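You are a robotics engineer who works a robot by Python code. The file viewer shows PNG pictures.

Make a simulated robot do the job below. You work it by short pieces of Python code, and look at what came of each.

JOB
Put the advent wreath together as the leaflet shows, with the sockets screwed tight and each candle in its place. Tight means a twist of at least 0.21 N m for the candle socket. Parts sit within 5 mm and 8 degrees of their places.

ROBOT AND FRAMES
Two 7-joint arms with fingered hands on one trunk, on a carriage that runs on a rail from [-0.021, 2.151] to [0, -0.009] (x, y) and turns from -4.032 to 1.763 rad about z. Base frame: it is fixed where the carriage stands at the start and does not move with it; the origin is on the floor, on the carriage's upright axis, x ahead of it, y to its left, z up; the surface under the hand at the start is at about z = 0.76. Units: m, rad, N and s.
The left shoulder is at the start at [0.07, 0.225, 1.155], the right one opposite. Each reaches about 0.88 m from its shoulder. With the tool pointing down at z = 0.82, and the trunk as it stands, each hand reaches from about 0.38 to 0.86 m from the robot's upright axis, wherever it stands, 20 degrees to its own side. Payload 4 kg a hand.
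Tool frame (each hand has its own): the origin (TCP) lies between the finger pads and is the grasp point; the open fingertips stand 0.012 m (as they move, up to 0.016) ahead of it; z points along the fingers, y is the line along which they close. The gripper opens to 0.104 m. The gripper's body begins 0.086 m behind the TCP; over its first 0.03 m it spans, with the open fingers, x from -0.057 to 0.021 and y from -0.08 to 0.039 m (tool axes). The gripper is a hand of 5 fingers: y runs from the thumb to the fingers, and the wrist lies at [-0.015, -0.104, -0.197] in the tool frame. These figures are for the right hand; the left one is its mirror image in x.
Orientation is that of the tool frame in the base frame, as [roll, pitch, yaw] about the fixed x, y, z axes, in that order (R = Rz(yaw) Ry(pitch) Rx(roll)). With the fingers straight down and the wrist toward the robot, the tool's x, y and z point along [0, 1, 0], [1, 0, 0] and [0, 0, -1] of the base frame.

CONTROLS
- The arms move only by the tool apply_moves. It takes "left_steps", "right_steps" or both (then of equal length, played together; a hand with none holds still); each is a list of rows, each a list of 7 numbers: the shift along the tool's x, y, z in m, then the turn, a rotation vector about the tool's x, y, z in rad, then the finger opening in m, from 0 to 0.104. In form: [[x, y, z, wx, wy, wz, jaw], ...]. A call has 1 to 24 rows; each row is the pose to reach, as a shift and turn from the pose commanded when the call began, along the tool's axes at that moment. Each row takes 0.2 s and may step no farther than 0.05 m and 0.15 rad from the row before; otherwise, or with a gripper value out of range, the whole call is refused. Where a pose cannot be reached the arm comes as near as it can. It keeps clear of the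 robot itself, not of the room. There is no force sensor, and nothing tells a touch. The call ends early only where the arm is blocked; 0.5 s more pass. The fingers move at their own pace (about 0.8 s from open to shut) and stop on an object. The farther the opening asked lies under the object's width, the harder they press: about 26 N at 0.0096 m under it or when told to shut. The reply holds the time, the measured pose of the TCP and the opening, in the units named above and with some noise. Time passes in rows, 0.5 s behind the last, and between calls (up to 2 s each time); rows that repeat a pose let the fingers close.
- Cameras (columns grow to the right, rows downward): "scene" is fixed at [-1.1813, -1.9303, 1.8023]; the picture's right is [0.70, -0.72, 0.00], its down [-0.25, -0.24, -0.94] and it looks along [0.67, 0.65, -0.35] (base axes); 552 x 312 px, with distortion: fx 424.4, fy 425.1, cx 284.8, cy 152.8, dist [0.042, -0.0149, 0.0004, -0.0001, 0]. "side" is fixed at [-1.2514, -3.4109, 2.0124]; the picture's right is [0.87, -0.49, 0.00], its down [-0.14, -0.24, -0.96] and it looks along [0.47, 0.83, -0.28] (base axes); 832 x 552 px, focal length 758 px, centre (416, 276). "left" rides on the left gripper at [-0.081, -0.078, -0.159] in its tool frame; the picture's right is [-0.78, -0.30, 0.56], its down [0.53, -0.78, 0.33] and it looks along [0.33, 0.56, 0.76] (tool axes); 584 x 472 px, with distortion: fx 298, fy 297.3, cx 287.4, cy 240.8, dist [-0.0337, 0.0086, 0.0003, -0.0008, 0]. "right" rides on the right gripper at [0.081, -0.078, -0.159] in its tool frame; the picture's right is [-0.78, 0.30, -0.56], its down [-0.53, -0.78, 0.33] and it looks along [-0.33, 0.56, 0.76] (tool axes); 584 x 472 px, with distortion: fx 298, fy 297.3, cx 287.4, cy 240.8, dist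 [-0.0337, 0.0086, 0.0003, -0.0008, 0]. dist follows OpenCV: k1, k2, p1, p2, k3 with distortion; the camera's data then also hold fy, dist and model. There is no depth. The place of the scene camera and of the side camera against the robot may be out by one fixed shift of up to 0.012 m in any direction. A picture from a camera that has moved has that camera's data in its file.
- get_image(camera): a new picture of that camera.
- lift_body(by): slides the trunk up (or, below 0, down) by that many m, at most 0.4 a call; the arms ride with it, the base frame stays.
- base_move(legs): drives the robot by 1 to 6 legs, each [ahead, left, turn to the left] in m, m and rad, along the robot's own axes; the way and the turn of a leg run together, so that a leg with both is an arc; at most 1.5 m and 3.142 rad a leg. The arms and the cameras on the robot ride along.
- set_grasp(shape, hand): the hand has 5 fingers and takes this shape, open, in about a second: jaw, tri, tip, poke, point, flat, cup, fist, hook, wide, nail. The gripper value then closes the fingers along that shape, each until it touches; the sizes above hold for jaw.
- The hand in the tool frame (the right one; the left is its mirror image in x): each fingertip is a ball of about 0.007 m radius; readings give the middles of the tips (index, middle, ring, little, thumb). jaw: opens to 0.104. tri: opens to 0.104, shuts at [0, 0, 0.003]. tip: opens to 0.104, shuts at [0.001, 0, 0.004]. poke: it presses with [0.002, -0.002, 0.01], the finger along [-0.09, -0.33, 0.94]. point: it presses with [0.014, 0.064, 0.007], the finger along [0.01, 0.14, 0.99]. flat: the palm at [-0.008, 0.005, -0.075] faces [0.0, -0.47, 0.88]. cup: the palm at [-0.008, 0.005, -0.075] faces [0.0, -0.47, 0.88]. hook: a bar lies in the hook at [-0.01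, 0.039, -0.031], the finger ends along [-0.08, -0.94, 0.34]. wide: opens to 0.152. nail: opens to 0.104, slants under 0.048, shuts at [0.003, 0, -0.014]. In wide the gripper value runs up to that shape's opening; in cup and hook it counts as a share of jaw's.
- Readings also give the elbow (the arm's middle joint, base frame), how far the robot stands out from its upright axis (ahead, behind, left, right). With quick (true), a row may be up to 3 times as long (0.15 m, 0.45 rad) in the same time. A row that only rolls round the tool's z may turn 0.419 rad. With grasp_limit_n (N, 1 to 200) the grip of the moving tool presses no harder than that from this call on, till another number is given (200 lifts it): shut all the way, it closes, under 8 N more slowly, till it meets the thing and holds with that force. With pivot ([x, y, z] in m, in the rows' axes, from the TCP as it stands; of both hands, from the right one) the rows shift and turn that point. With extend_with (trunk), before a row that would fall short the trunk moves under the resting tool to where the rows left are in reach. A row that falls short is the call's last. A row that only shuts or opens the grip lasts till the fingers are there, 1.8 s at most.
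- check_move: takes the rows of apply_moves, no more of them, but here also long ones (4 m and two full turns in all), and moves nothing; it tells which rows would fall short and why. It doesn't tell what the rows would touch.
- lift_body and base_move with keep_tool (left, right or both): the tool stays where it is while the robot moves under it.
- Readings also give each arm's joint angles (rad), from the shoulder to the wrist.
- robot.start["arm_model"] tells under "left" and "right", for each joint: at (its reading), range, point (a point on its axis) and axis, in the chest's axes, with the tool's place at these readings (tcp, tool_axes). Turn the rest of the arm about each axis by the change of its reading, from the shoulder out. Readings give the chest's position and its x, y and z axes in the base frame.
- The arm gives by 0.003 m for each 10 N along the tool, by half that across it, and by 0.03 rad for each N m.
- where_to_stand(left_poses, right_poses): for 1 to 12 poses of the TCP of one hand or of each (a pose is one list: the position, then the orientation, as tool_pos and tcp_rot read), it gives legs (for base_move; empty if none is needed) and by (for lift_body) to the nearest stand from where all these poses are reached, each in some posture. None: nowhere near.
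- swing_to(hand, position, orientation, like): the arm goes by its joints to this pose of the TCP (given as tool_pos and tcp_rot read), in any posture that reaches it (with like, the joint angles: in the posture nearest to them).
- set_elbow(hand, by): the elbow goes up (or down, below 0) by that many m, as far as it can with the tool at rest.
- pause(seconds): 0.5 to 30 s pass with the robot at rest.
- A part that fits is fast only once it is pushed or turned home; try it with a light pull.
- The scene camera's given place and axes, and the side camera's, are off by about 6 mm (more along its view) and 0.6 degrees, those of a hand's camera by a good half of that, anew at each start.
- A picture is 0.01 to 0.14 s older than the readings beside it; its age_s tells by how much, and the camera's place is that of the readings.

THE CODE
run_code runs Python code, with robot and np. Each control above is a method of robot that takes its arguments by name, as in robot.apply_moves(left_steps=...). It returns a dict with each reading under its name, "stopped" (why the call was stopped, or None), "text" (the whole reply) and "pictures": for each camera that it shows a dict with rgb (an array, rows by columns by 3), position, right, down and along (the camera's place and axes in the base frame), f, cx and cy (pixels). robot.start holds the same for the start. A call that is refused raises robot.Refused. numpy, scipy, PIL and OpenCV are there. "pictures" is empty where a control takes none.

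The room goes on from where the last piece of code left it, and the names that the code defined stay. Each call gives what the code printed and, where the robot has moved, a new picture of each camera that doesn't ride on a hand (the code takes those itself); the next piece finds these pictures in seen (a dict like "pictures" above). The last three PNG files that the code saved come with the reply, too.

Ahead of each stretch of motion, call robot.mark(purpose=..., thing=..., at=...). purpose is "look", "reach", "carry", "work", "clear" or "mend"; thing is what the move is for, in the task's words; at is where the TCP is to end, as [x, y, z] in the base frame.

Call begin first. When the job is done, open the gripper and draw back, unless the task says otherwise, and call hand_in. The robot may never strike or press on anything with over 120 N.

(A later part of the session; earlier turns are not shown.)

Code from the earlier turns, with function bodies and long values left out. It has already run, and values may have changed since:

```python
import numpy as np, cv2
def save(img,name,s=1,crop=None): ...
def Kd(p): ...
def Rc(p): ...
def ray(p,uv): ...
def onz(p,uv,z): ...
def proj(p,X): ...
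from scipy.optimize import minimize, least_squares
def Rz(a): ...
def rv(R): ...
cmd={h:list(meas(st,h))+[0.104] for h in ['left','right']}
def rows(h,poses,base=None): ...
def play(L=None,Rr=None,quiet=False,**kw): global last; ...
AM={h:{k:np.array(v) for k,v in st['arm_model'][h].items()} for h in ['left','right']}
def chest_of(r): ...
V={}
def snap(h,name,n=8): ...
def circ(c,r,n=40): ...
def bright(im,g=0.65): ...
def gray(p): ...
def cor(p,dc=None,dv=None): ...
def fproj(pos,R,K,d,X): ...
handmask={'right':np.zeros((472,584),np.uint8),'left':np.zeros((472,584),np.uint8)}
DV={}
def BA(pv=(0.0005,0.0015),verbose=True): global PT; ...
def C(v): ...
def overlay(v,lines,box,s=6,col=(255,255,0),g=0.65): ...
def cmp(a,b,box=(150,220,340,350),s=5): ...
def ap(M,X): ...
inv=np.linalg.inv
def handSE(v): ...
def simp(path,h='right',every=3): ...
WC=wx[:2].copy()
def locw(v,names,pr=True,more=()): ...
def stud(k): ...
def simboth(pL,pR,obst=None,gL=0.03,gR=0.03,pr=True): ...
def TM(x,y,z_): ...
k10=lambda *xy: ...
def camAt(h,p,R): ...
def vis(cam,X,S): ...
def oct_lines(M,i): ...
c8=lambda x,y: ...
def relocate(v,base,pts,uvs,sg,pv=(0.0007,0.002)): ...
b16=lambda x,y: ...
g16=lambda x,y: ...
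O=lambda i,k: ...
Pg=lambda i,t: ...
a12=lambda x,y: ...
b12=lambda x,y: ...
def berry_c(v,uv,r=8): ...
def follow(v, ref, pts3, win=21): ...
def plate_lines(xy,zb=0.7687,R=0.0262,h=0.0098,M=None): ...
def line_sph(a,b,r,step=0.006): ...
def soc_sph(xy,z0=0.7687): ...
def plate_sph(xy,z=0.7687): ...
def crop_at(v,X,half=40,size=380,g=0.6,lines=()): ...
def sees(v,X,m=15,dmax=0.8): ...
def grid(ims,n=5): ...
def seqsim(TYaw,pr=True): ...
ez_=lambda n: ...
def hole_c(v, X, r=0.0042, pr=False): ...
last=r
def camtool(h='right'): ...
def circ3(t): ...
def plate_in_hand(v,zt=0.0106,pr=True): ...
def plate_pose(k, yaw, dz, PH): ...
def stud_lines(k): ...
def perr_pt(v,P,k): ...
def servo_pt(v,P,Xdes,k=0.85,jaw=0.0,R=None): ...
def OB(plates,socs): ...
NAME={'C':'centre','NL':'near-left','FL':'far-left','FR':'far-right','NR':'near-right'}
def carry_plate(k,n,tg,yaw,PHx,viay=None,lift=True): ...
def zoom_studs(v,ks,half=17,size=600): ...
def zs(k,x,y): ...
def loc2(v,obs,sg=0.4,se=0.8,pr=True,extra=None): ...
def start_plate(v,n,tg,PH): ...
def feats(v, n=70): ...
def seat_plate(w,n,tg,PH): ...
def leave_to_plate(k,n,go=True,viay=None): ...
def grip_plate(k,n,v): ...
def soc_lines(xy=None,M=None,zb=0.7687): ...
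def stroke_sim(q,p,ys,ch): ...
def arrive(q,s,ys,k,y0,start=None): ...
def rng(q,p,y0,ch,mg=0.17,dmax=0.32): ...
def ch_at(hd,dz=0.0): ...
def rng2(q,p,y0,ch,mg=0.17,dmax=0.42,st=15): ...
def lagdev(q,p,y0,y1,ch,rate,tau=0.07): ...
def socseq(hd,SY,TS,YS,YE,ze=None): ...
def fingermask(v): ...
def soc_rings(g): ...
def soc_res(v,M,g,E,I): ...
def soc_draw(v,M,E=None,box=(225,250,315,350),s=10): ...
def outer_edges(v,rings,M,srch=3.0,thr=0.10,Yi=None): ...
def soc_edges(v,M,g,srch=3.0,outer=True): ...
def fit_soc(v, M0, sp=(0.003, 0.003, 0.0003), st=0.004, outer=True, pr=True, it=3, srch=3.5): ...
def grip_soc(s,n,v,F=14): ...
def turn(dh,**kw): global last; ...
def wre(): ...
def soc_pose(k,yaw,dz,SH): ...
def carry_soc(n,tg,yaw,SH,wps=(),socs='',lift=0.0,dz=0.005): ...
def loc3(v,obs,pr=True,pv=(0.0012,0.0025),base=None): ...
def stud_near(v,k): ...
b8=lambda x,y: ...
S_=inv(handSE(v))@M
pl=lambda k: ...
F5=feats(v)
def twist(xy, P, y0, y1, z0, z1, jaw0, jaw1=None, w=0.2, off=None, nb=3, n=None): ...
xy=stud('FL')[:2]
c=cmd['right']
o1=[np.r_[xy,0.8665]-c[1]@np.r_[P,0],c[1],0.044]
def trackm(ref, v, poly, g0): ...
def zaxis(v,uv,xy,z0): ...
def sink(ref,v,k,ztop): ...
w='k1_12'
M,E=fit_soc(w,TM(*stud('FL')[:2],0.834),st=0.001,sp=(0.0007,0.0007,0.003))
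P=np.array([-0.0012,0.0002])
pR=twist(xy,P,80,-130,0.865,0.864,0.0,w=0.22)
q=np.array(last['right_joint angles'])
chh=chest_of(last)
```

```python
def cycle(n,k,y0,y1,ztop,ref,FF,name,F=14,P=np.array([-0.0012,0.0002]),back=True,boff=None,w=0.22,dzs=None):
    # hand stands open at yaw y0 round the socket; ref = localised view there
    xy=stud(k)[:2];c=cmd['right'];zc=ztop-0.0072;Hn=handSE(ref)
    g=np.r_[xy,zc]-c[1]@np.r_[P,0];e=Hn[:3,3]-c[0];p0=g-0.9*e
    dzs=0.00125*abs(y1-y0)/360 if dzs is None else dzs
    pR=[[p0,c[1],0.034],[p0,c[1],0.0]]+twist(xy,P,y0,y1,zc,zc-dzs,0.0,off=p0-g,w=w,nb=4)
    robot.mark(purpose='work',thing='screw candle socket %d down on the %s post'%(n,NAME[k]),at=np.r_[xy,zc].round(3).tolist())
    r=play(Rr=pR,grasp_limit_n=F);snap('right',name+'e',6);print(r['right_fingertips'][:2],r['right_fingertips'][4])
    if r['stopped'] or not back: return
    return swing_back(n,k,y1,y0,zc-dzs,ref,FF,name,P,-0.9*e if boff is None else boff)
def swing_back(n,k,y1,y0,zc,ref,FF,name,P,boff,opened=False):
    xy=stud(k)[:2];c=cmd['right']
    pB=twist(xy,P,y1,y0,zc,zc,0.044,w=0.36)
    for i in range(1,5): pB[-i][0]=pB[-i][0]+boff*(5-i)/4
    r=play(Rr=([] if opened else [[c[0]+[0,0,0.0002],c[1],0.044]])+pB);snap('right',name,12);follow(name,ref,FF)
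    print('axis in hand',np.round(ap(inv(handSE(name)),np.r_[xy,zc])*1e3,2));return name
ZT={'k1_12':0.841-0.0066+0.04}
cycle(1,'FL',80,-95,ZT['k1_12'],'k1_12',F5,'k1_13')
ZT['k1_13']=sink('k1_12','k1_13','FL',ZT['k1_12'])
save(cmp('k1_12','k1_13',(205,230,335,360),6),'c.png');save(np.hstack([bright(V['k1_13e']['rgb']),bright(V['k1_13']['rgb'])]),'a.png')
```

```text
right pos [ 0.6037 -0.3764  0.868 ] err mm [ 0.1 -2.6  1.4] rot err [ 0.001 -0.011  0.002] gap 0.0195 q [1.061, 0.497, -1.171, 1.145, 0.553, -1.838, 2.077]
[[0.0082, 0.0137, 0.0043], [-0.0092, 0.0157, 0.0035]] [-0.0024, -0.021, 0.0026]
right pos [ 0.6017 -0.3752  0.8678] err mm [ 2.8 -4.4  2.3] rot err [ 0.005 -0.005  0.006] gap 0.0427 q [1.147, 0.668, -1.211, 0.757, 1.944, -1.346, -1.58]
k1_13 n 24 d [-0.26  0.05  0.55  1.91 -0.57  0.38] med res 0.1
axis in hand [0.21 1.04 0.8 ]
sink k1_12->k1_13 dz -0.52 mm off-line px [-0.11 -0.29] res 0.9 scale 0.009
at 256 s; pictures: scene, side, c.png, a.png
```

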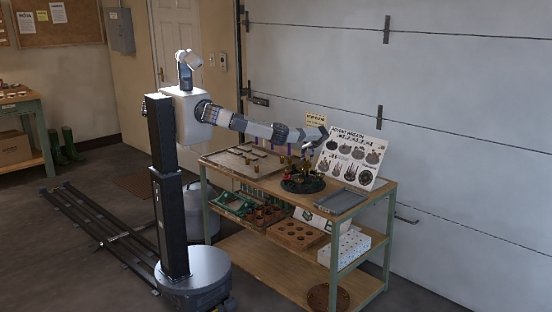

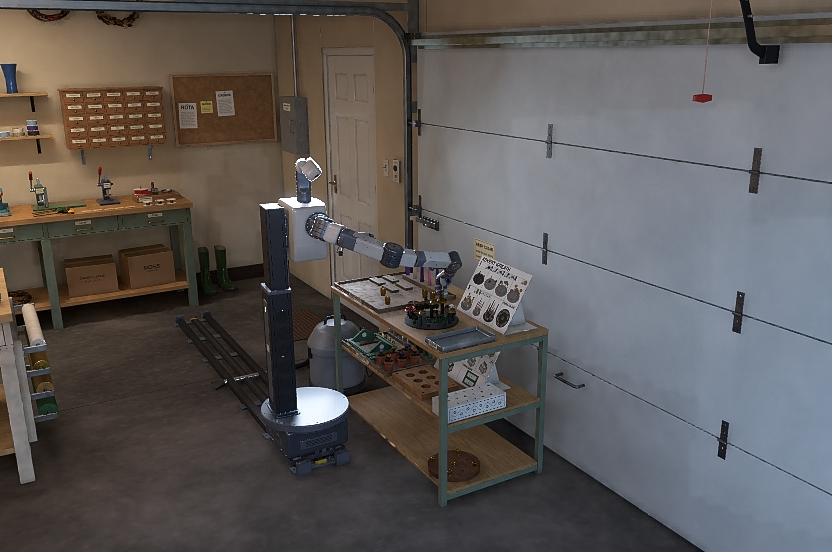

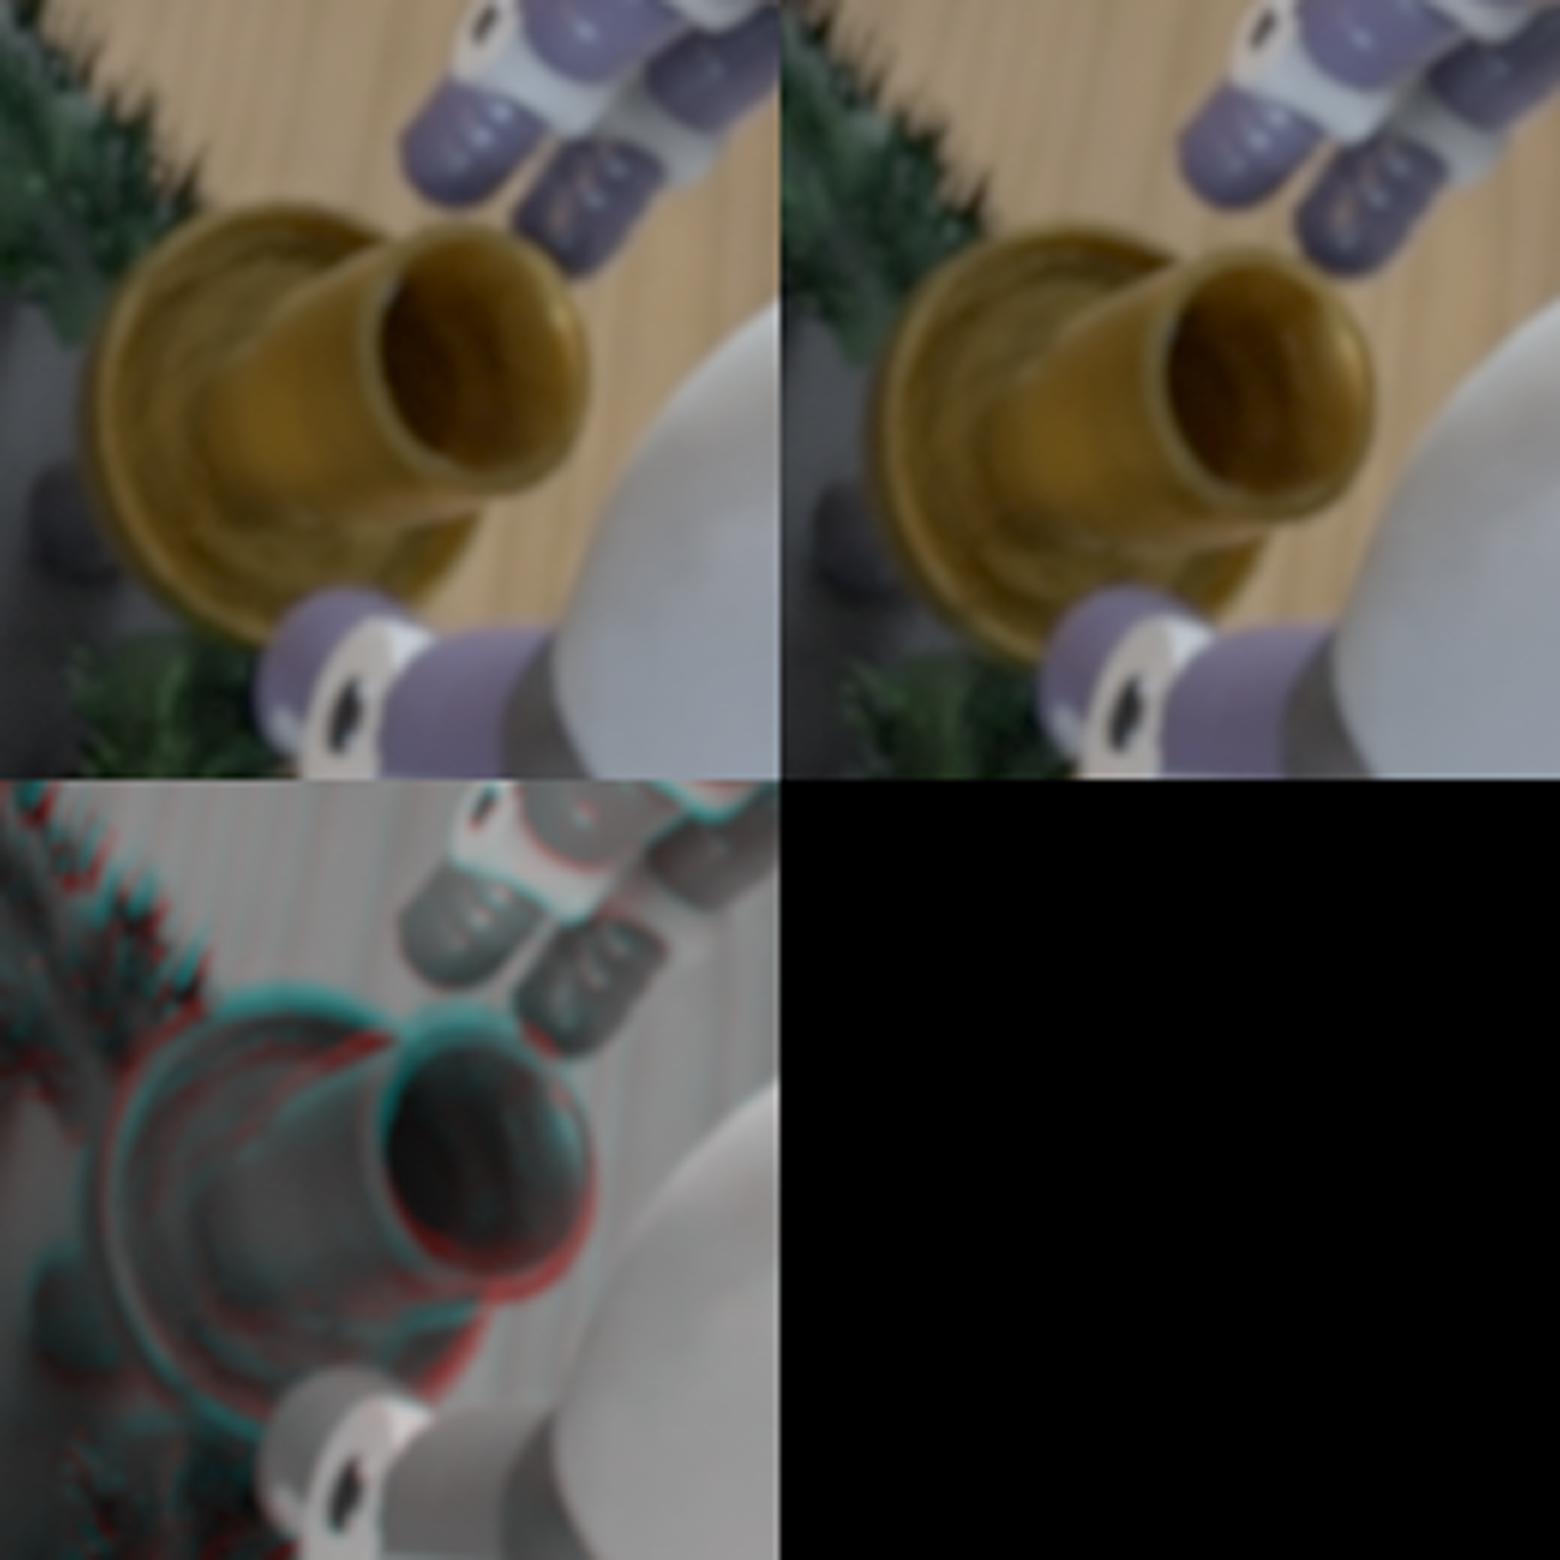

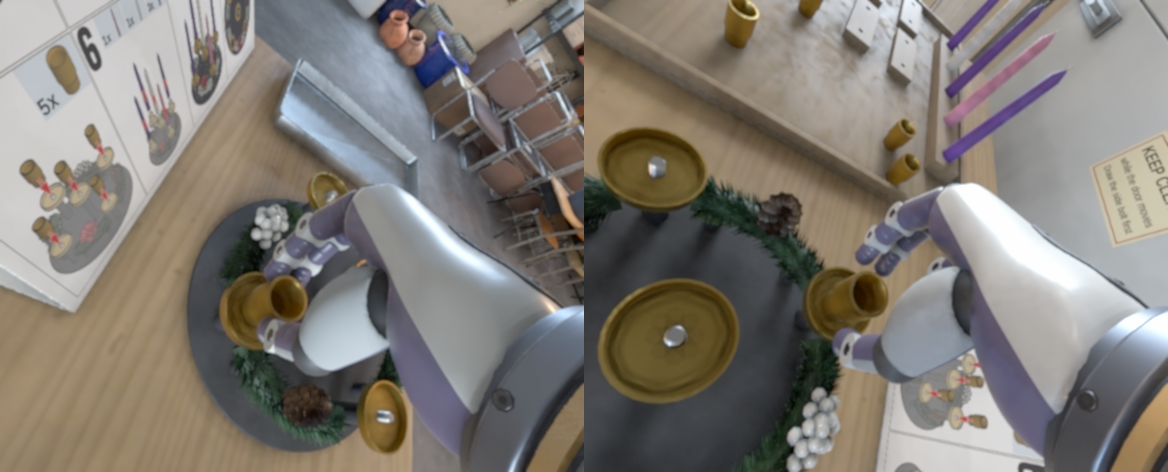

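```python
def feats2(v,n=120):
    # returns (static points, wreath points)
    g=gray(V[v]).astype(np.uint8);m=(cv2.dilate(handmask['right'],np.ones((25,25),np.uint8))==0).astype(np.uint8);cv2.circle(m,(272,298),62,0,-1);m[:12]=m[-12:]=0;m[:,:12]=m[:,-12:]=0
    Pp=cv2.goodFeaturesToTrack(g,n,0.015,12,mask=m)[:,0];A=[];B=[];p=C(v)
    nl=np.cross(PT['TL']-PT['BL'],PT['BR']-PT['BL']);nl/=np.linalg.norm(nl);S=wre()
    for u in Pp:
        o,d=ray(p,u);X=onz(p,u,0.764) if d[2]<-0.05 else None
        t=(S[:,:3]-o)@d;dist=np.linalg.norm(o+t[:,None]*d-S[:,:3],axis=1);hit=(dist<S[:,3]+0.003)&(t>0)
        if hit.any(): B.append(o+d*(t[hit]-np.sqrt(np.clip(S[hit,3]**2-dist[hit]**2,0,None))*0.6).min());continue
        tl=((PT['BL']-o)@nl)/(d@nl);XL=o+d*tl
        if tl>0 and 0.765<XL[2]<1.02 and -0.76<XL[1]<-0.34: A.append(XL);continue
        if X is None: continue
        if np.linalg.norm(X[:2]-WC)<0.14: B.append(X)
        elif 0.32<X[0]<0.85 and -0.62<X[1]<-0.2: A.append(X)
        elif 0.32<X[0]<0.74 and -0.2<=X[1]<0.3: A.append(onz(p,u,0.778))
    return A,B
def lk(v,ref,pts3,win=21):
    A=gray(V[ref]).astype(np.uint8);B=gray(V[v]).astype(np.uint8);P_=[];U=[]
    for X in pts3:
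        ua=proj(C(ref),X)[0];g_=proj(C(v),X)[0]
        if not(10<g_[0]<574 and 10<g_[1]<462 and 10<ua[0]<574 and 10<ua[1]<462): continue
        o,s,e=cv2.calcOpticalFlowPyrLK(A,B,np.float32([[ua]]),np.float32([[g_]]),winSize=(win,win),maxLevel=1,flags=cv2.OPTFLOW_USE_INITIAL_FLOW)
        if s[0,0] and np.linalg.norm(o[0,0]-g_)<12 and e[0,0]<10: P_.append(X);U.append(o[0,0])
    return np.array(P_).reshape(-1,3),np.array(U).reshape(-1,2)
def wmove(ref,v,FF=None):
    # joint fit: camera of v, and planar move of the wreath between ref and v
    A,B=FF or feats2(ref);keep=DV.get(v);DV[v]=DV[ref].copy();PA,UA=lk(v,ref,A);PB,UB=lk(v,ref,B)
    def f(x):
        p=cor(V[v],dv=DV[ref]+x[:6]);PB2=(PB-np.r_[WC,0])@Rz(x[8]).T+np.r_[WC+x[6:8],0]
        return np.r_[((fproj(p['position'],Rc(p),*Kd(p),np.vstack([PA,PB2]))-np.vstack([UA,UB]))/0.25).ravel(),x[:6]/np.array([0.001]*3+[0.003]*3),x[6:]/np.array([0.01,0.01,0.1])]
    o=least_squares(f,np.zeros(9),x_scale=1e-3,loss='soft_l1',f_scale=1.5);DV[v]=keep if keep is not None else DV[ref]+o.x[:6]
    print('wreath moved %s->%s'%(ref,v),np.round(o.x[6:8]*1e3,2),'mm %.2f deg'%np.degrees(o.x[8]),'n',len(PA),len(PB));return o.x[6:]
FF1=feats2('k1_5');wmove('k1_5','k1_13',FF1)
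def cycle(n,k,y0,y1,ztop,ref,FF,name,F=14,P=np.array([-0.0012,0.0002]),back=True,boff=None,w=0.22,dzs=None,eoff=(0,0,0)):
    xy=stud(k)[:2];c=cmd['right'];zc=ztop-0.0072;Hn=handSE(ref)
    g=np.r_[xy,zc]-c[1]@np.r_[P,0];e=Hn[:3,3]-c[0];p0=g-0.9*e
    dzs=0.0012*abs(y1-y0)/360 if dzs is None else dzs
    tw=twist(xy,P,y0,y1,zc,zc-dzs,0.0,off=p0-g,w=w,nb=4)
    for i in range(1,min(5,len(tw))): tw[-i][0]=tw[-i][0]+np.array(eoff)*(5-i)/4
    pR=[[p0,c[1],0.0]]*(1 if np.linalg.norm(p0-c[0])<0.0015 else 0) or [[p0,c[1],0.036],[p0,c[1],0.0]]
    robot.mark(purpose='work',thing='screw candle socket %d down on the %s post'%(n,NAME[k]),at=np.r_[xy,zc].round(3).tolist())
    if len(pR)==1: pR=[[c[0],c[1],0.0]]
    r=play(Rr=pR+tw,grasp_limit_n=F);snap('right',name+'e',6);print(r['right_fingertips'][:2],r['right_fingertips'][4])
    if r['stopped'] or not back: return
    return swing_back(n,k,y1,y0,zc-dzs,ref,FF,name,P,-0.9*e if boff is None else boff)
ref='k1_13'
for i in (14,15):
    nm='k1_%d'%i;cycle(1,'FL',80,-92,ZT[ref],ref,F5,nm,eoff=(0,0.0022,-0.0005));ZT[nm]=sink(ref,nm,'FL',ZT[ref]);m=wmove('k1_5',nm,FF1);d=ZT[ref]-ZT[nm];ref=nm
    if d<0.0003 or np.abs(m[:2]).max()>0.001: break
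print(ZT)
save(cmp('k1_13',ref,(205,230,335,360),6),'c.png');save(np.hstack([bright(V[ref+'e']['rgb']),bright(V[ref]['rgb'])]),'a.png')
```

```text
wreath moved k1_5->k1_13 [-0.04 -0.05] mm -0.04 deg n 39 36
right pos [ 0.6003 -0.3747  0.8692] err mm [-3.3 -3.1  3.6] rot err [-0.002 -0.003 -0.   ] gap 0.0181 q [1.1, 0.527, -1.258, 1.178, 0.616, -1.806, 2.079]
[[0.0089, 0.0149, 0.0038], [-0.0094, 0.0157, 0.0042]] [-0.0034, -0.0201, 0.003]
Traceback (most recent call last):
  File "code225", line 48, in <module>
    nm='k1_%d'%i;cycle(1,'FL',80,-92,ZT[ref],ref,F5,nm,eoff=(0,0.0022,-0.0005));ZT[nm]=sink(ref,nm,'FL',ZT[ref]);m=wmove('k1_5',nm,FF1);d=ZT[ref]-ZT[nm];ref=nm
                 ~~~~~^^^^^^^^^^^^^^^^^^^^^^^^^^^^^^^^^^^^^^^^^^^^^^^^^^^^^^^^^
  File "code225", line 45, in cycle
    return swing_back(n,k,y1,y0,zc-dzs,ref,FF,name,P,-0.9*e if boff is None else boff)
  File "code224", line 15, in swing_back
    r=play(Rr=([] if opened else [[c[0]+[0,0,0.0002],c[1],0.044]])+pB);snap('right',name,12);follow(name,ref,FF)
  File "code5", line 33, in play
    r=robot.apply_moves(**a,**kw); last=r
Refused: row 2 steps farther than a row can; nothing moved
at 260 s; pictures: scene, side
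```

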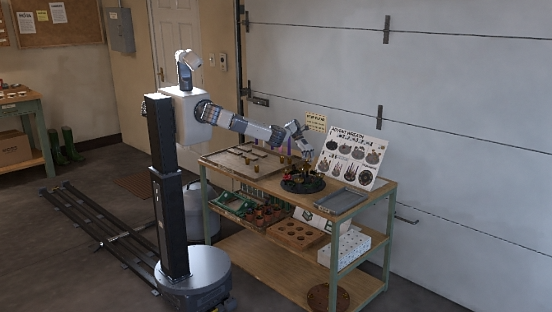

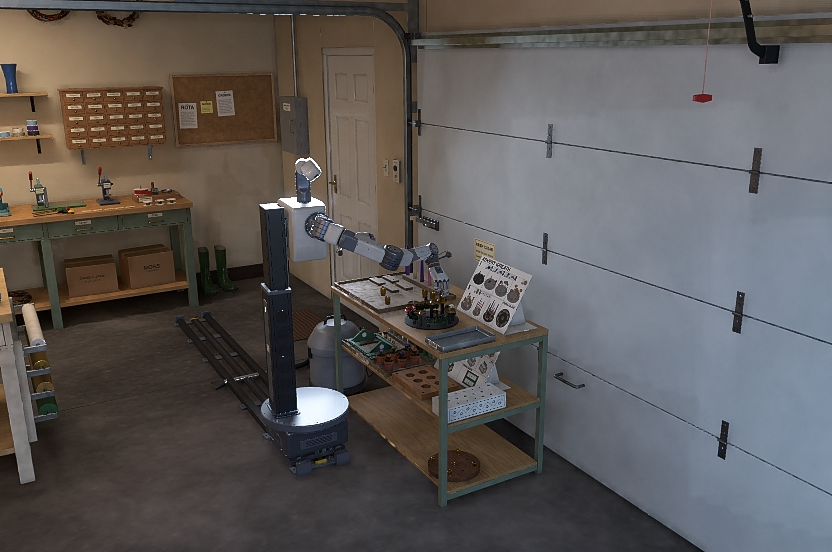

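```python
snap('right','k1_14e',12)
save(np.hstack([overlay(v_,[],(205,240,325,360),5) for v_ in ('k1_11','k1_13e','k1_14e')]),'a.png')
for v_ in ('k1_11','k1_13e','k1_14e'):
    locw(v_,[]);print(v_,np.round(ap(inv(handSE(v_)),np.r_[xy,0.866])*1e3,2),np.round((handSE(v_)[:3,3]-V[v_]['cmd'][0])*1e3,1),np.round(rv(handSE(v_)[:3,:3]@V[v_]['cmd'][1].T),4))
```

```text
k1_11 dv [-0.19  1.15  2.1   0.12 -4.69  3.14] res [] edge 29 0.12
k1_11 [-1.58 -1.95 -1.53] [ 1.  -2.   0.5] [ 0.0002 -0.0078  0.002 ]
k1_13e dv [ 0.29 -0.2  -0.13 -1.04  0.78 -1.37] res [] edge 45 0.13
k1_13e [-2.4  -2.15  1.18] [ 1.  -2.5  0.6] [ 0.0006 -0.0088 -0.0006]
k1_14e dv [ 0.66  0.59  0.19 -2.8   1.68 -0.75] res [] edge 39 0.1
k1_14e [-1.5  -1.53  1.35] [ 0.2 -3.9  1.7] [-0.0012  0.0007 -0.0016]
at 260 s; pictures: a.png
```

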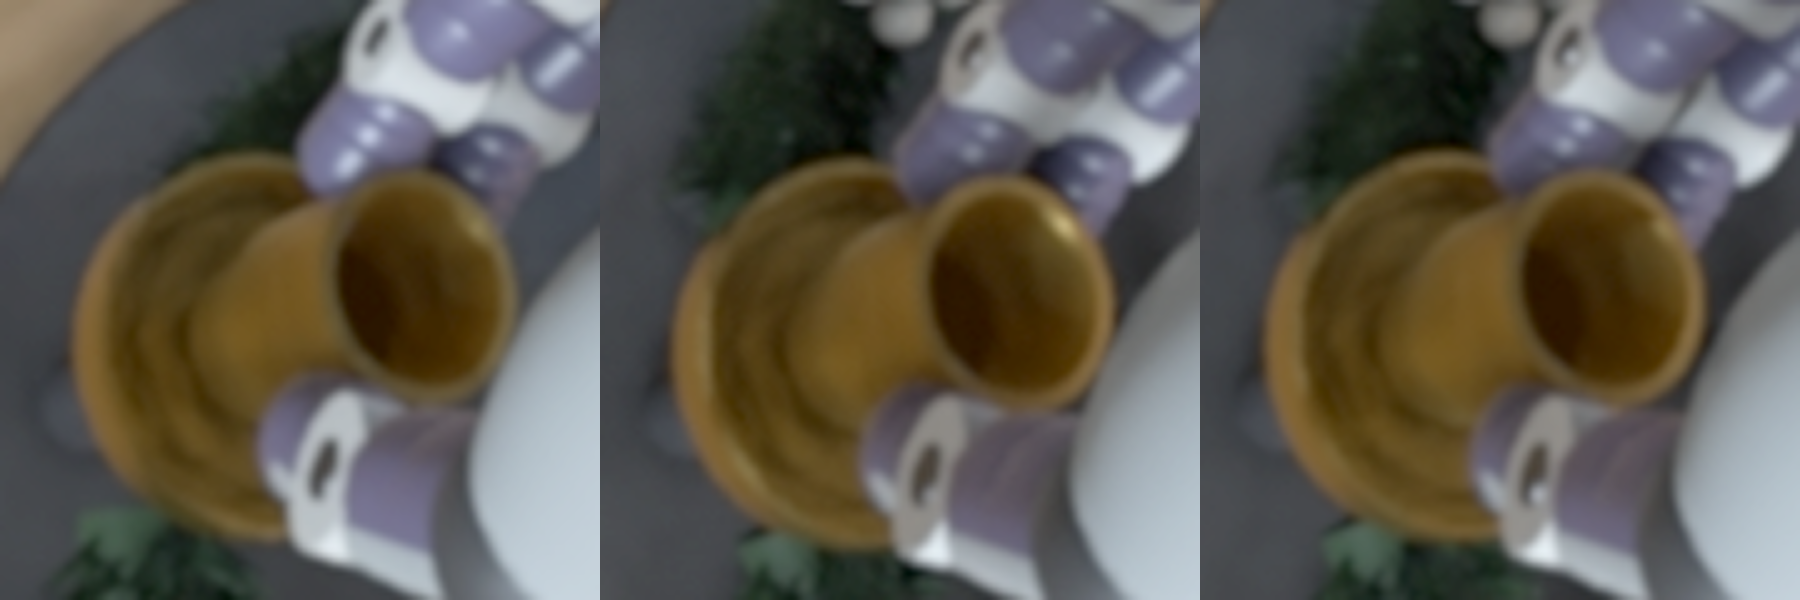

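```python
def swing_back(n,k,y1,y0,zc,ref,FF,name,P,boff,opened=False):
    xy=stud(k)[:2];c=cmd['right']
    pB=twist(xy,P,y1,y0,zc,zc,0.044,w=0.36,off=c[0]-(np.r_[xy,zc]-c[1]@np.r_[P,0]),nb=3);m=min(5,len(pB))
    for i in range(1,m+1): pB[-i][0]=pB[-i][0]+boff*(m+1-i)/m
    r=play(Rr=([] if opened else [[c[0],c[1],0.044]])+pB);snap('right',name,12);follow(name,ref,FF)
    print('axis in hand',np.round(ap(inv(handSE(name)),np.r_[xy,zc])*1e3,2));return name
P=np.array([-0.0012,0.0002]);e=handSE('k1_13')[:3,3]-V['k1_13']['cmd'][0];print(e)
robot.mark(purpose='work',thing='regrip candle socket 1 for the next turn',at=[0.601,-0.374,0.8655])
swing_back(1,'FL',-92,80,ZT['k1_13']-0.0078,'k1_13',F5,'k1_14',P,-0.9*e)
ref='k1_14';ZT[ref]=sink('k1_13',ref,'FL',ZT['k1_13']);wmove('k1_5',ref,FF1)
save(cmp('k1_13',ref,(205,230,335,360),6),'c.png')
```

```text
[ 0.0036 -0.0041  0.0019]
right pos [ 0.6013 -0.3727  0.8661] err mm [ 3.3 -2.5  1.7] rot err [ 0.005 -0.002 -0.   ] gap 0.0441 q [1.162, 0.679, -1.274, 0.771, 1.993, -1.319, -1.578]
k1_14 n 23 d [ 0.08  1.2   0.3   0.04 -0.03  0.73] med res 0.06
axis in hand [-1.38 -0.57 -0.19]
sink k1_13->k1_14 dz -0.68 mm off-line px [0.02 0.07] res 0.6 scale -0.012
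wreath moved k1_5->k1_14 [-0.05  0.1 ] mm -0.06 deg n 38 34
at 264 s; pictures: scene, side, c.png
```

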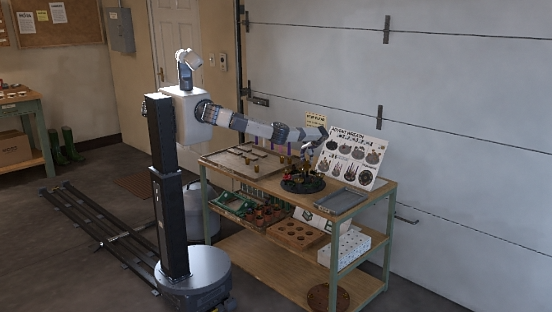

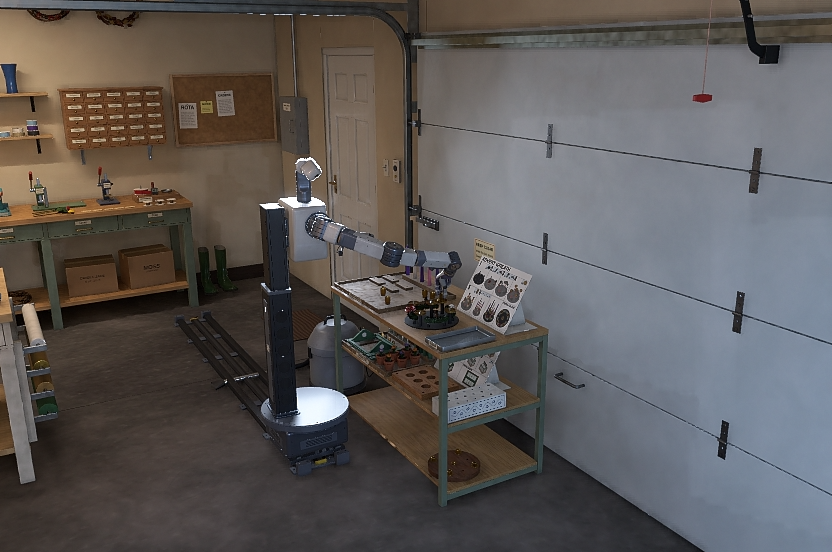

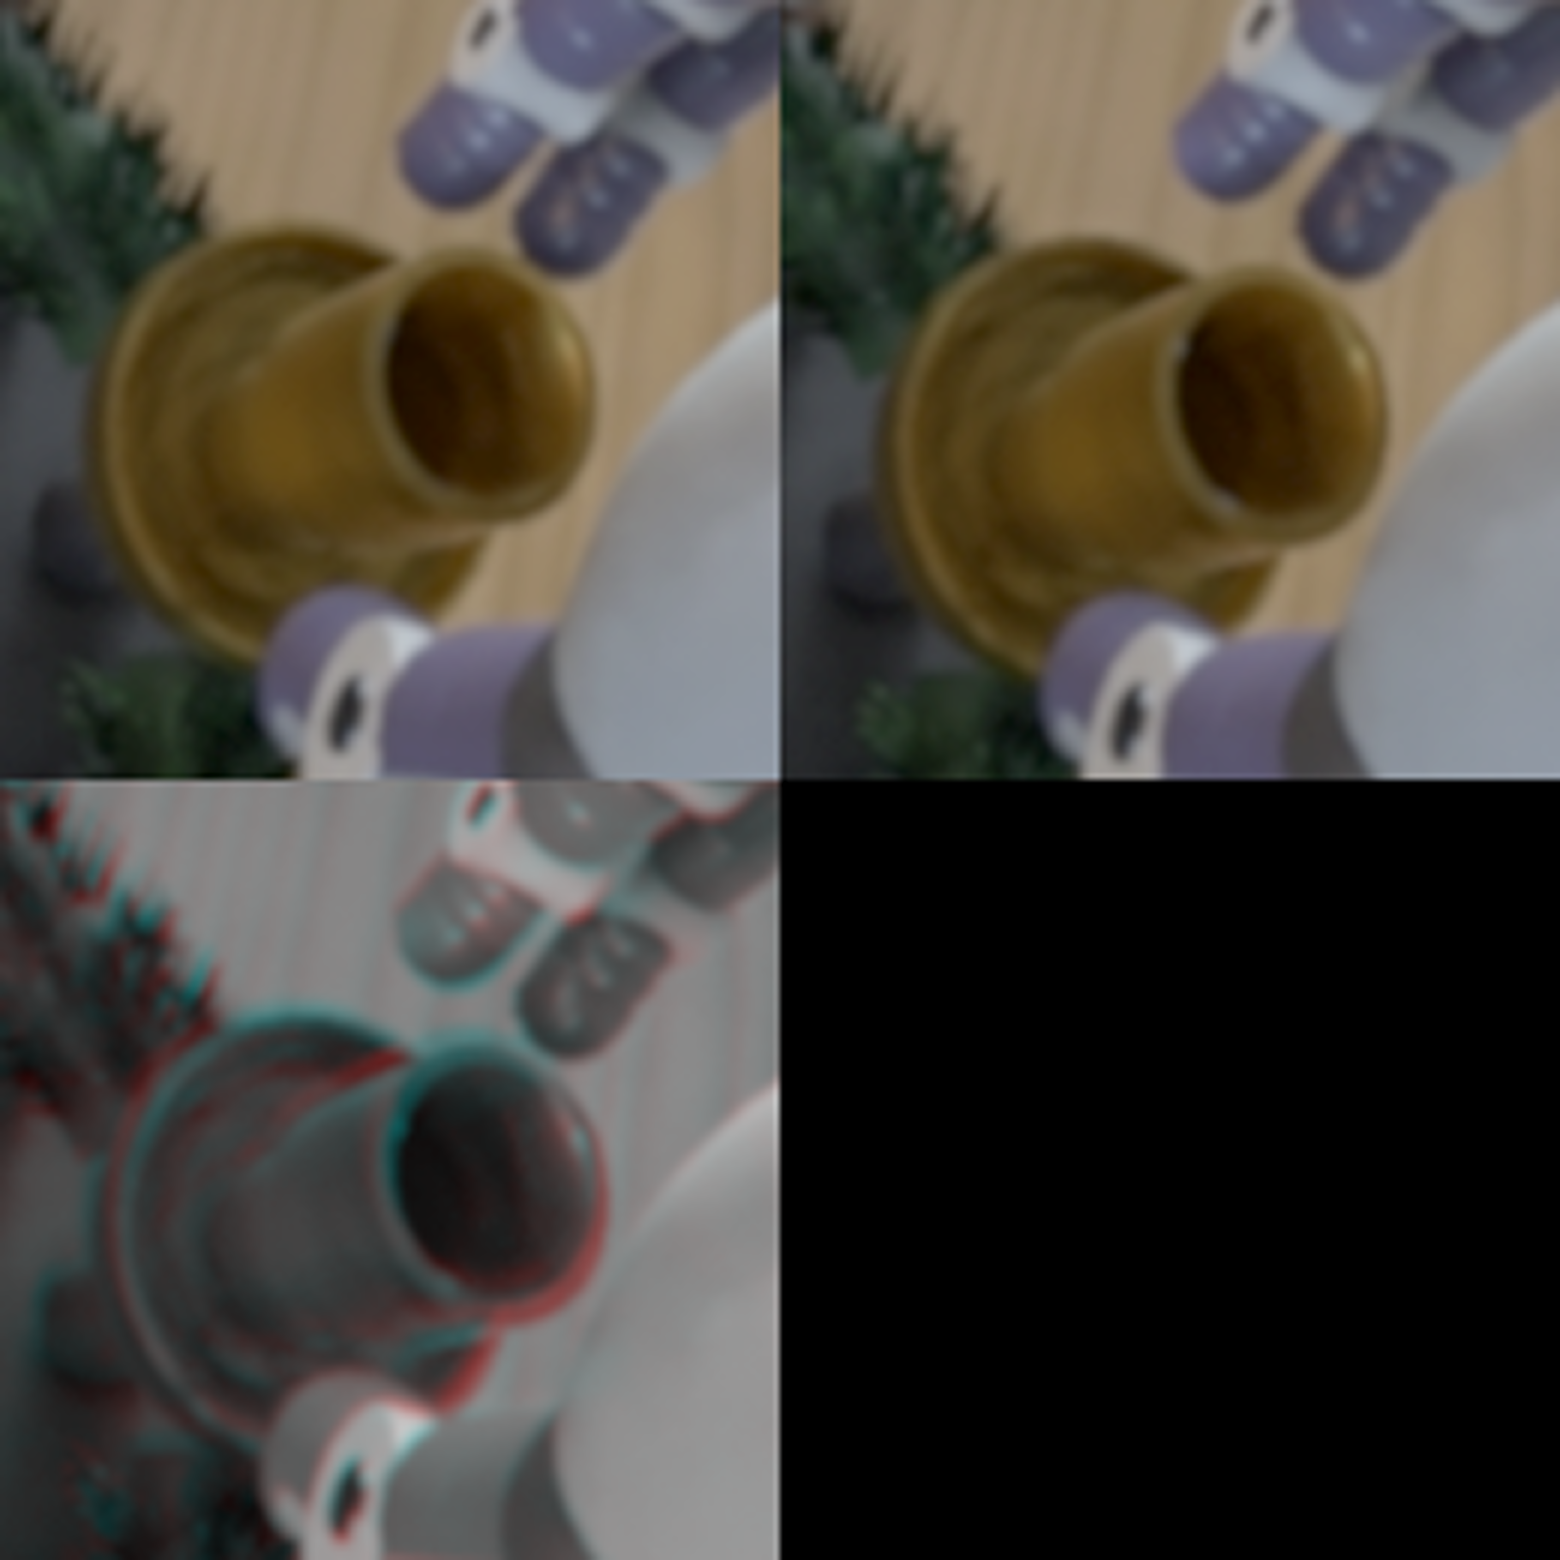

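```python
for i in (15,16,17):
    nm='k1_%d'%i;cycle(1,'FL',80,-92,ZT[ref],ref,F5,nm,eoff=(0,0.0022,-0.0005));ZT[nm]=sink(ref,nm,'FL',ZT[ref]);m=wmove('k1_5',nm,FF1);d=ZT[ref]-ZT[nm];prev=ref;ref=nm;print(last['right_elbow'])
    if d<0.0004 or np.abs(m[:2]).max()>0.001: break
print({k_:round(z,5) for k_,z in ZT.items()})
save(cmp('k1_13',ref,(205,230,335,360),6),'c.png');save(np.hstack([overlay(v_,[],(205,240,325,360),5) for v_ in ('k1_14e',prev+'e',ref+'e')]),'a.png')
```

```text
right pos [ 0.6045 -0.3757  0.8653] err mm [ 0.9 -4.1  0.4] rot err [ 0.002 -0.004  0.005] gap 0.0195 q [1.129, 0.531, -1.311, 1.168, 0.658, -1.78, 2.094]
[[0.008, 0.0139, 0.0036], [-0.0095, 0.0164, 0.0041]] [-0.0031, -0.0209, 0.0027]
right pos [ 0.6004 -0.3749  0.8661] err mm [ 2.  -3.6  2. ] rot err [0.004 0.    0.002] gap 0.0439 q [1.155, 0.675, -1.248, 0.768, 1.97, -1.332, -1.576]
k1_15 n 23 d [ 0.41 -0.74 -0.3  -3.36 -0.21 -0.82] med res 0.06
axis in hand [-1.87  0.85  0.4 ]
sink k1_14->k1_15 dz -0.53 mm off-line px [-0.06 -0.16] res 0.6 scale -0.002
wreath moved k1_5->k1_15 [ 0.15 -0.07] mm -0.02 deg n 38 35
[0.2848, -0.4528, 1.1272]
right pos [ 0.6025 -0.3756  0.8661] err mm [-1.1 -4.   1.7] rot err [-0.007 -0.003  0.005] gap 0.0204 q [1.117, 0.529, -1.302, 1.171, 0.644, -1.787, 2.096]
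[[0.0086, 0.0159, 0.0031], [-0.01, 0.0158, 0.0036]] [-0.0037, -0.02, 0.0028]
right pos [ 0.602  -0.3738  0.865 ] err mm [ 2.7 -2.7  1.7] rot err [ 0.008 -0.003 -0.001] gap 0.045 q [1.171, 0.677, -1.288, 0.757, 2.011, -1.318, -1.588]
k1_16 n 23 d [-0.39 -0.31 -0.34  2.81 -0.83 -0.36] med res 0.08
axis in hand [0.11 0.87 0.7 ]
sink k1_15->k1_16 dz -0.58 mm off-line px [0.03 0.07] res 0.7 scale 0.001
wreath moved k1_5->k1_16 [-0.03 -0.05] mm -0.05 deg n 39 34
[0.2849, -0.4498, 1.1316]
right pos [ 0.6036 -0.3734  0.8652] err mm [-0.  -1.8  1.4] rot err [ 0.    -0.008 -0.001] gap 0.0217 q [1.134, 0.534, -1.333, 1.176, 0.672, -1.778, 2.115]
[[0.0088, 0.0162, 0.0028], [-0.0101, 0.0178, 0.004]] [-0.0009, -0.019, 0.0026]
right pos [ 0.6007 -0.3731  0.8656] err mm [ 2.2 -2.6  3.3] rot err [ 0.005 -0.006  0.001] gap 0.0447 q [1.162, 0.681, -1.272, 0.771, 1.993, -1.318, -1.58]
k1_17 n 23 d [ 0.52  0.32  0.63  2.35  0.07 -0.29] med res 0.1
axis in hand [-1.14  0.2   0.67]
sink k1_16->k1_17 dz -0.55 mm off-line px [-0.02 -0.05] res 0.8 scale -0.004
wreath moved k1_5->k1_17 [-0.17  0.14] mm -0.06 deg n 39 35
[0.2863, -0.4519, 1.129]
{'k1_12': 0.8744, 'k1_13': np.float64(0.87388), 'k1_14': np.float64(0.87321), 'k1_15': np.float64(0.87268), 'k1_16': np.float64(0.87211), 'k1_17': np.float64(0.87155)}
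at 290 s; pictures: scene, side, c.png, a.png
```

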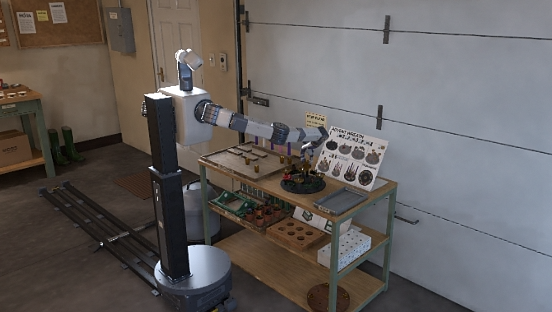

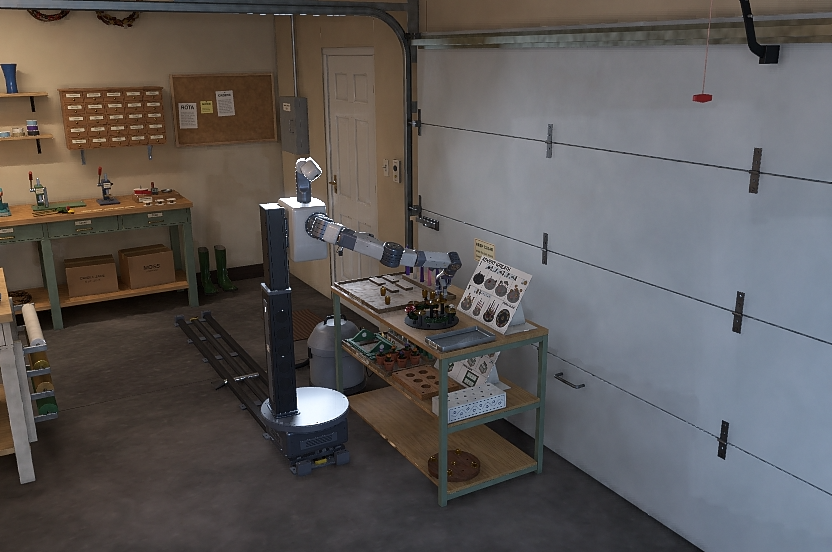

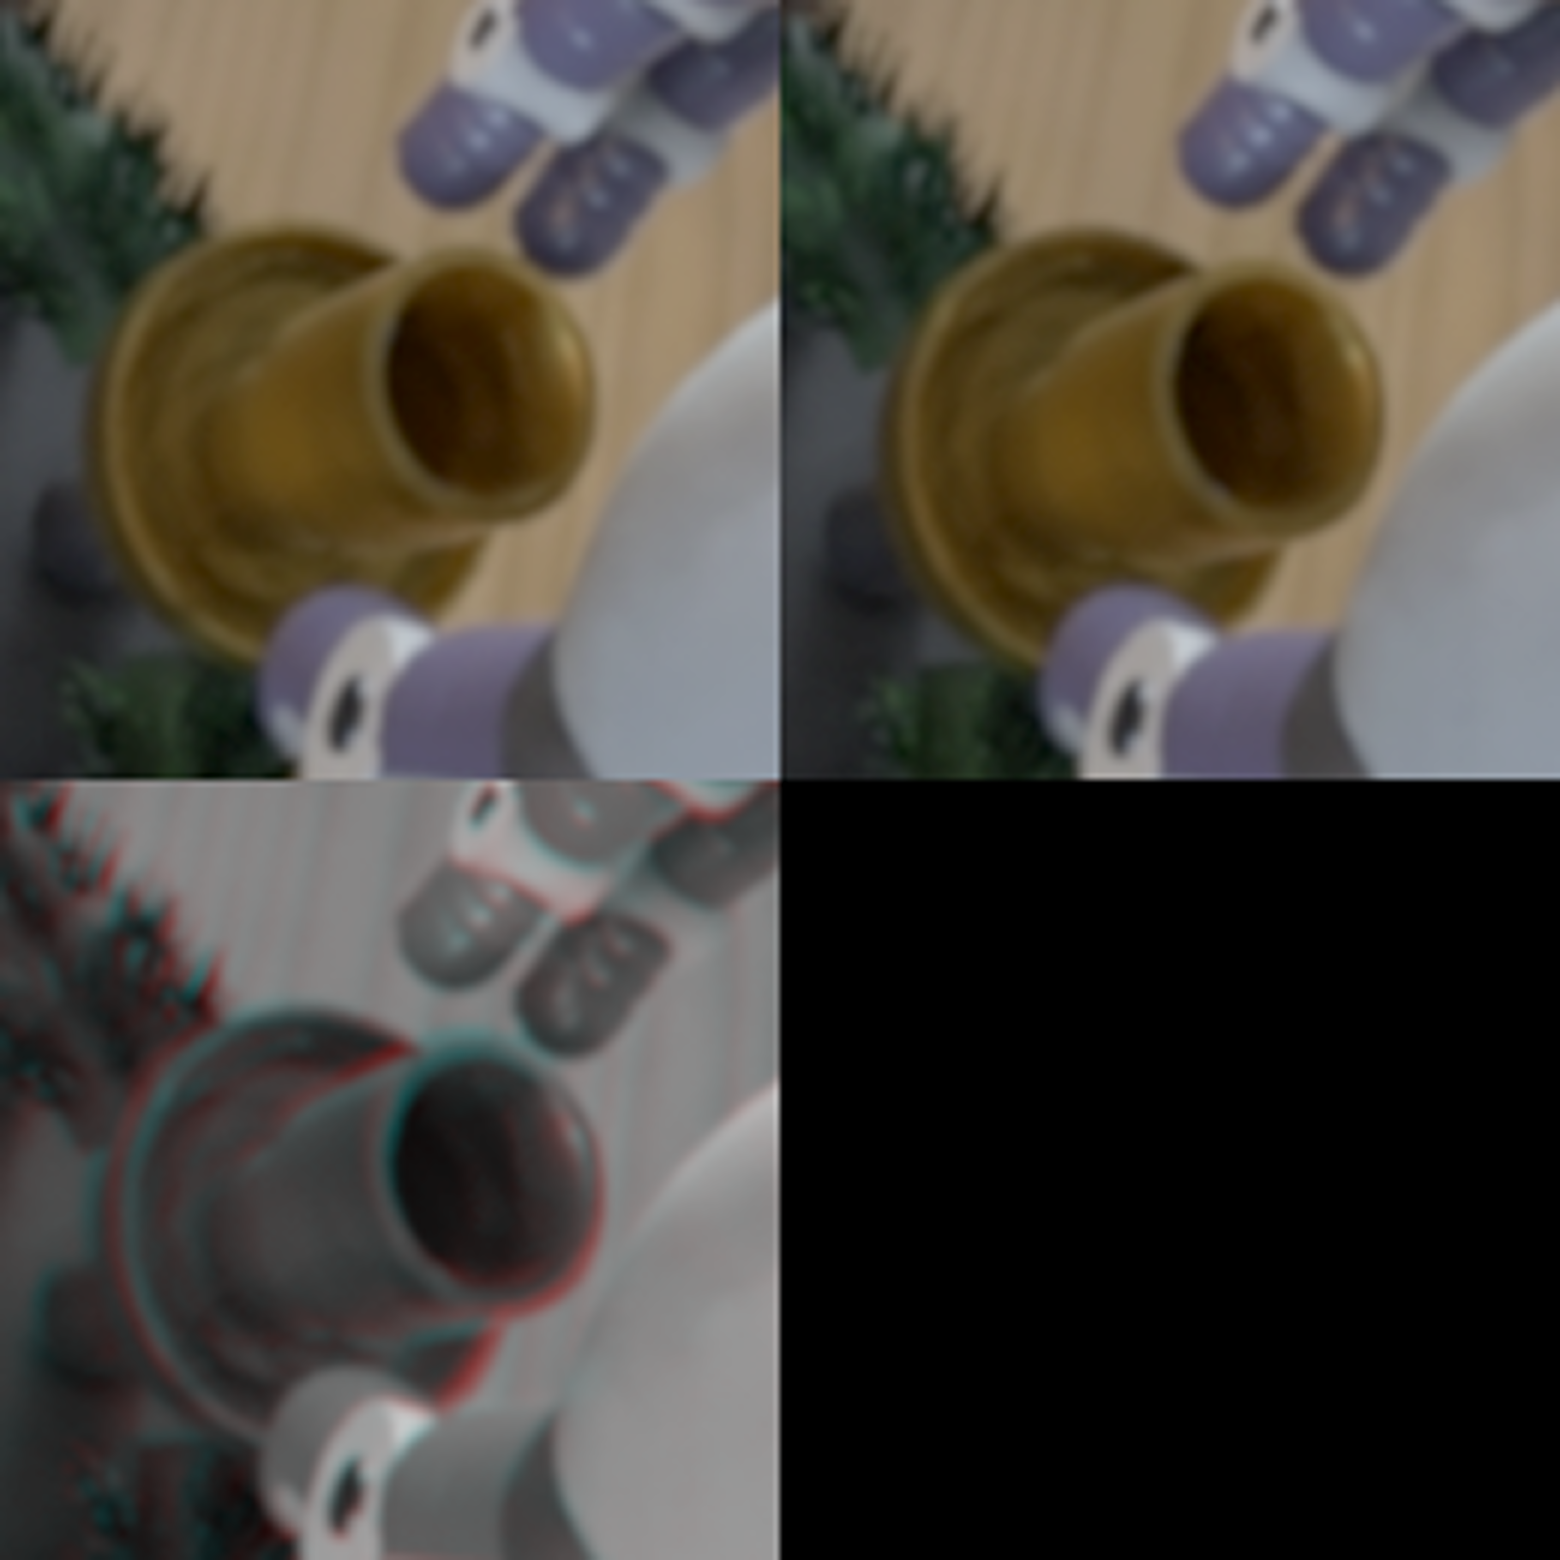

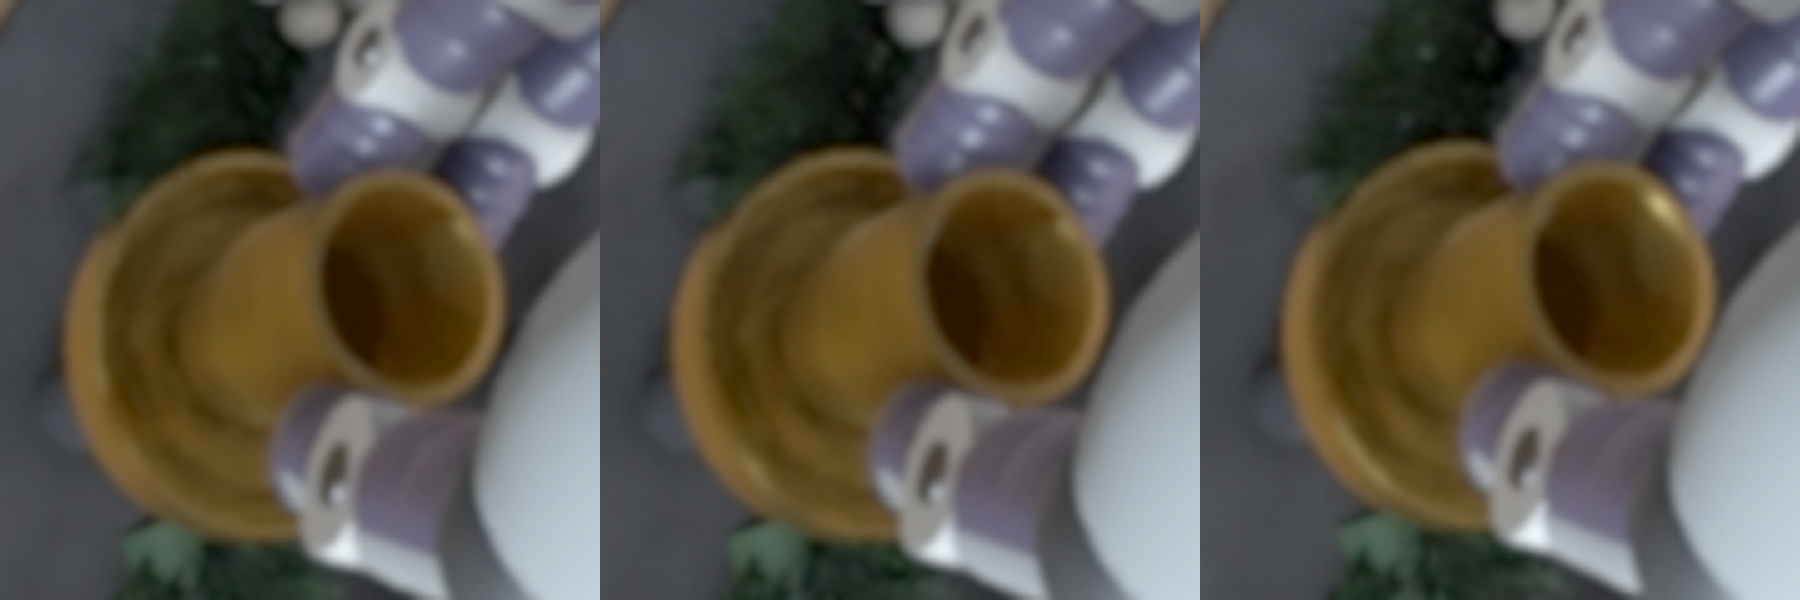

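```python
for i in (18,19,20):
    nm='k1_%d'%i;cycle(1,'FL',80,-92,ZT[ref],ref,F5,nm,eoff=(0,0.0022,-0.0005));ZT[nm]=sink(ref,nm,'FL',ZT[ref]);m=wmove('k1_5',nm,FF1);d=ZT[ref]-ZT[nm];prev=ref;ref=nm;print(last['right_elbow'])
    if d<0.00042 or np.abs(m[:2]).max()>0.001: break
print({k_:round(float(z),5) for k_,z in ZT.items()})
save(cmp('k1_17',ref,(205,230,335,360),6),'c.png');save(np.hstack([overlay(v_,[],(205,240,325,360),5) for v_ in ('k1_17e',prev+'e',ref+'e')]),'a.png')
```

```text
right pos [ 0.604  -0.3737  0.8651] err mm [ 0.4 -2.1  1.8] rot err [-0.006 -0.004  0.007] gap 0.0226 q [1.122, 0.529, -1.312, 1.168, 0.651, -1.782, 2.098]
[[0.0077, 0.0156, 0.0025], [-0.0089, 0.0173, 0.0047]] [-0.0046, -0.0203, 0.0016]
right pos [ 0.6032 -0.374   0.8615] err mm [ 4.5 -3.1  0.2] rot err [ 0.003  0.003 -0.   ] gap 0.0438 q [1.159, 0.661, -1.26, 0.738, 1.981, -1.328, -1.588]
k1_18 n 23 d [-0.17 -0.51  0.08 -3.4   0.17 -0.49] med res 0.07
axis in hand [ 0.64 -0.07 -1.05]
sink k1_17->k1_18 dz -0.45 mm off-line px [0.04 0.1 ] res 0.5 scale 0.009
wreath moved k1_5->k1_18 [0.01 0.11] mm -0.07 deg n 37 34
[0.2887, -0.447, 1.1294]
right pos [ 0.6011 -0.3821  0.8654] err mm [ -2.5 -10.5   2.6] rot err [-0.009 -0.006 -0.005] gap 0.0037 q [1.112, 0.538, -1.295, 1.173, 0.635, -1.789, 2.094]
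[[0.0096, 0.0078, 0.0052], [-0.0088, 0.0059, 0.0026]] [-0.0163, -0.0045, -0.0017]
right pos [ 0.6015 -0.3742  0.8639] err mm [ 4.2 -3.1  1.8] rot err [ 0.002 -0.005 -0.001] gap 0.0437 q [1.166, 0.681, -1.288, 0.77, 2.002, -1.311, -1.583]
k1_19 n 8 d [-2.29  0.19 -1.48 -1.09 -1.66 -8.15] med res 0.09
axis in hand [-3.12  1.49  1.17]
sink k1_18->k1_19 dz 1.80 mm off-line px [0.13 0.38] res 1.4 scale -0.028
wreath moved k1_5->k1_19 [2.48 1.6 ] mm -0.18 deg n 38 33
[0.2856, -0.4505, 1.1298]
{'k1_12': 0.8744, 'k1_13': 0.87388, 'k1_14': 0.87321, 'k1_15': 0.87268, 'k1_16': 0.87211, 'k1_17': 0.87155, 'k1_18': 0.8711, 'k1_19': 0.87291}
at 307 s; pictures: scene, side, c.png, a.png
```

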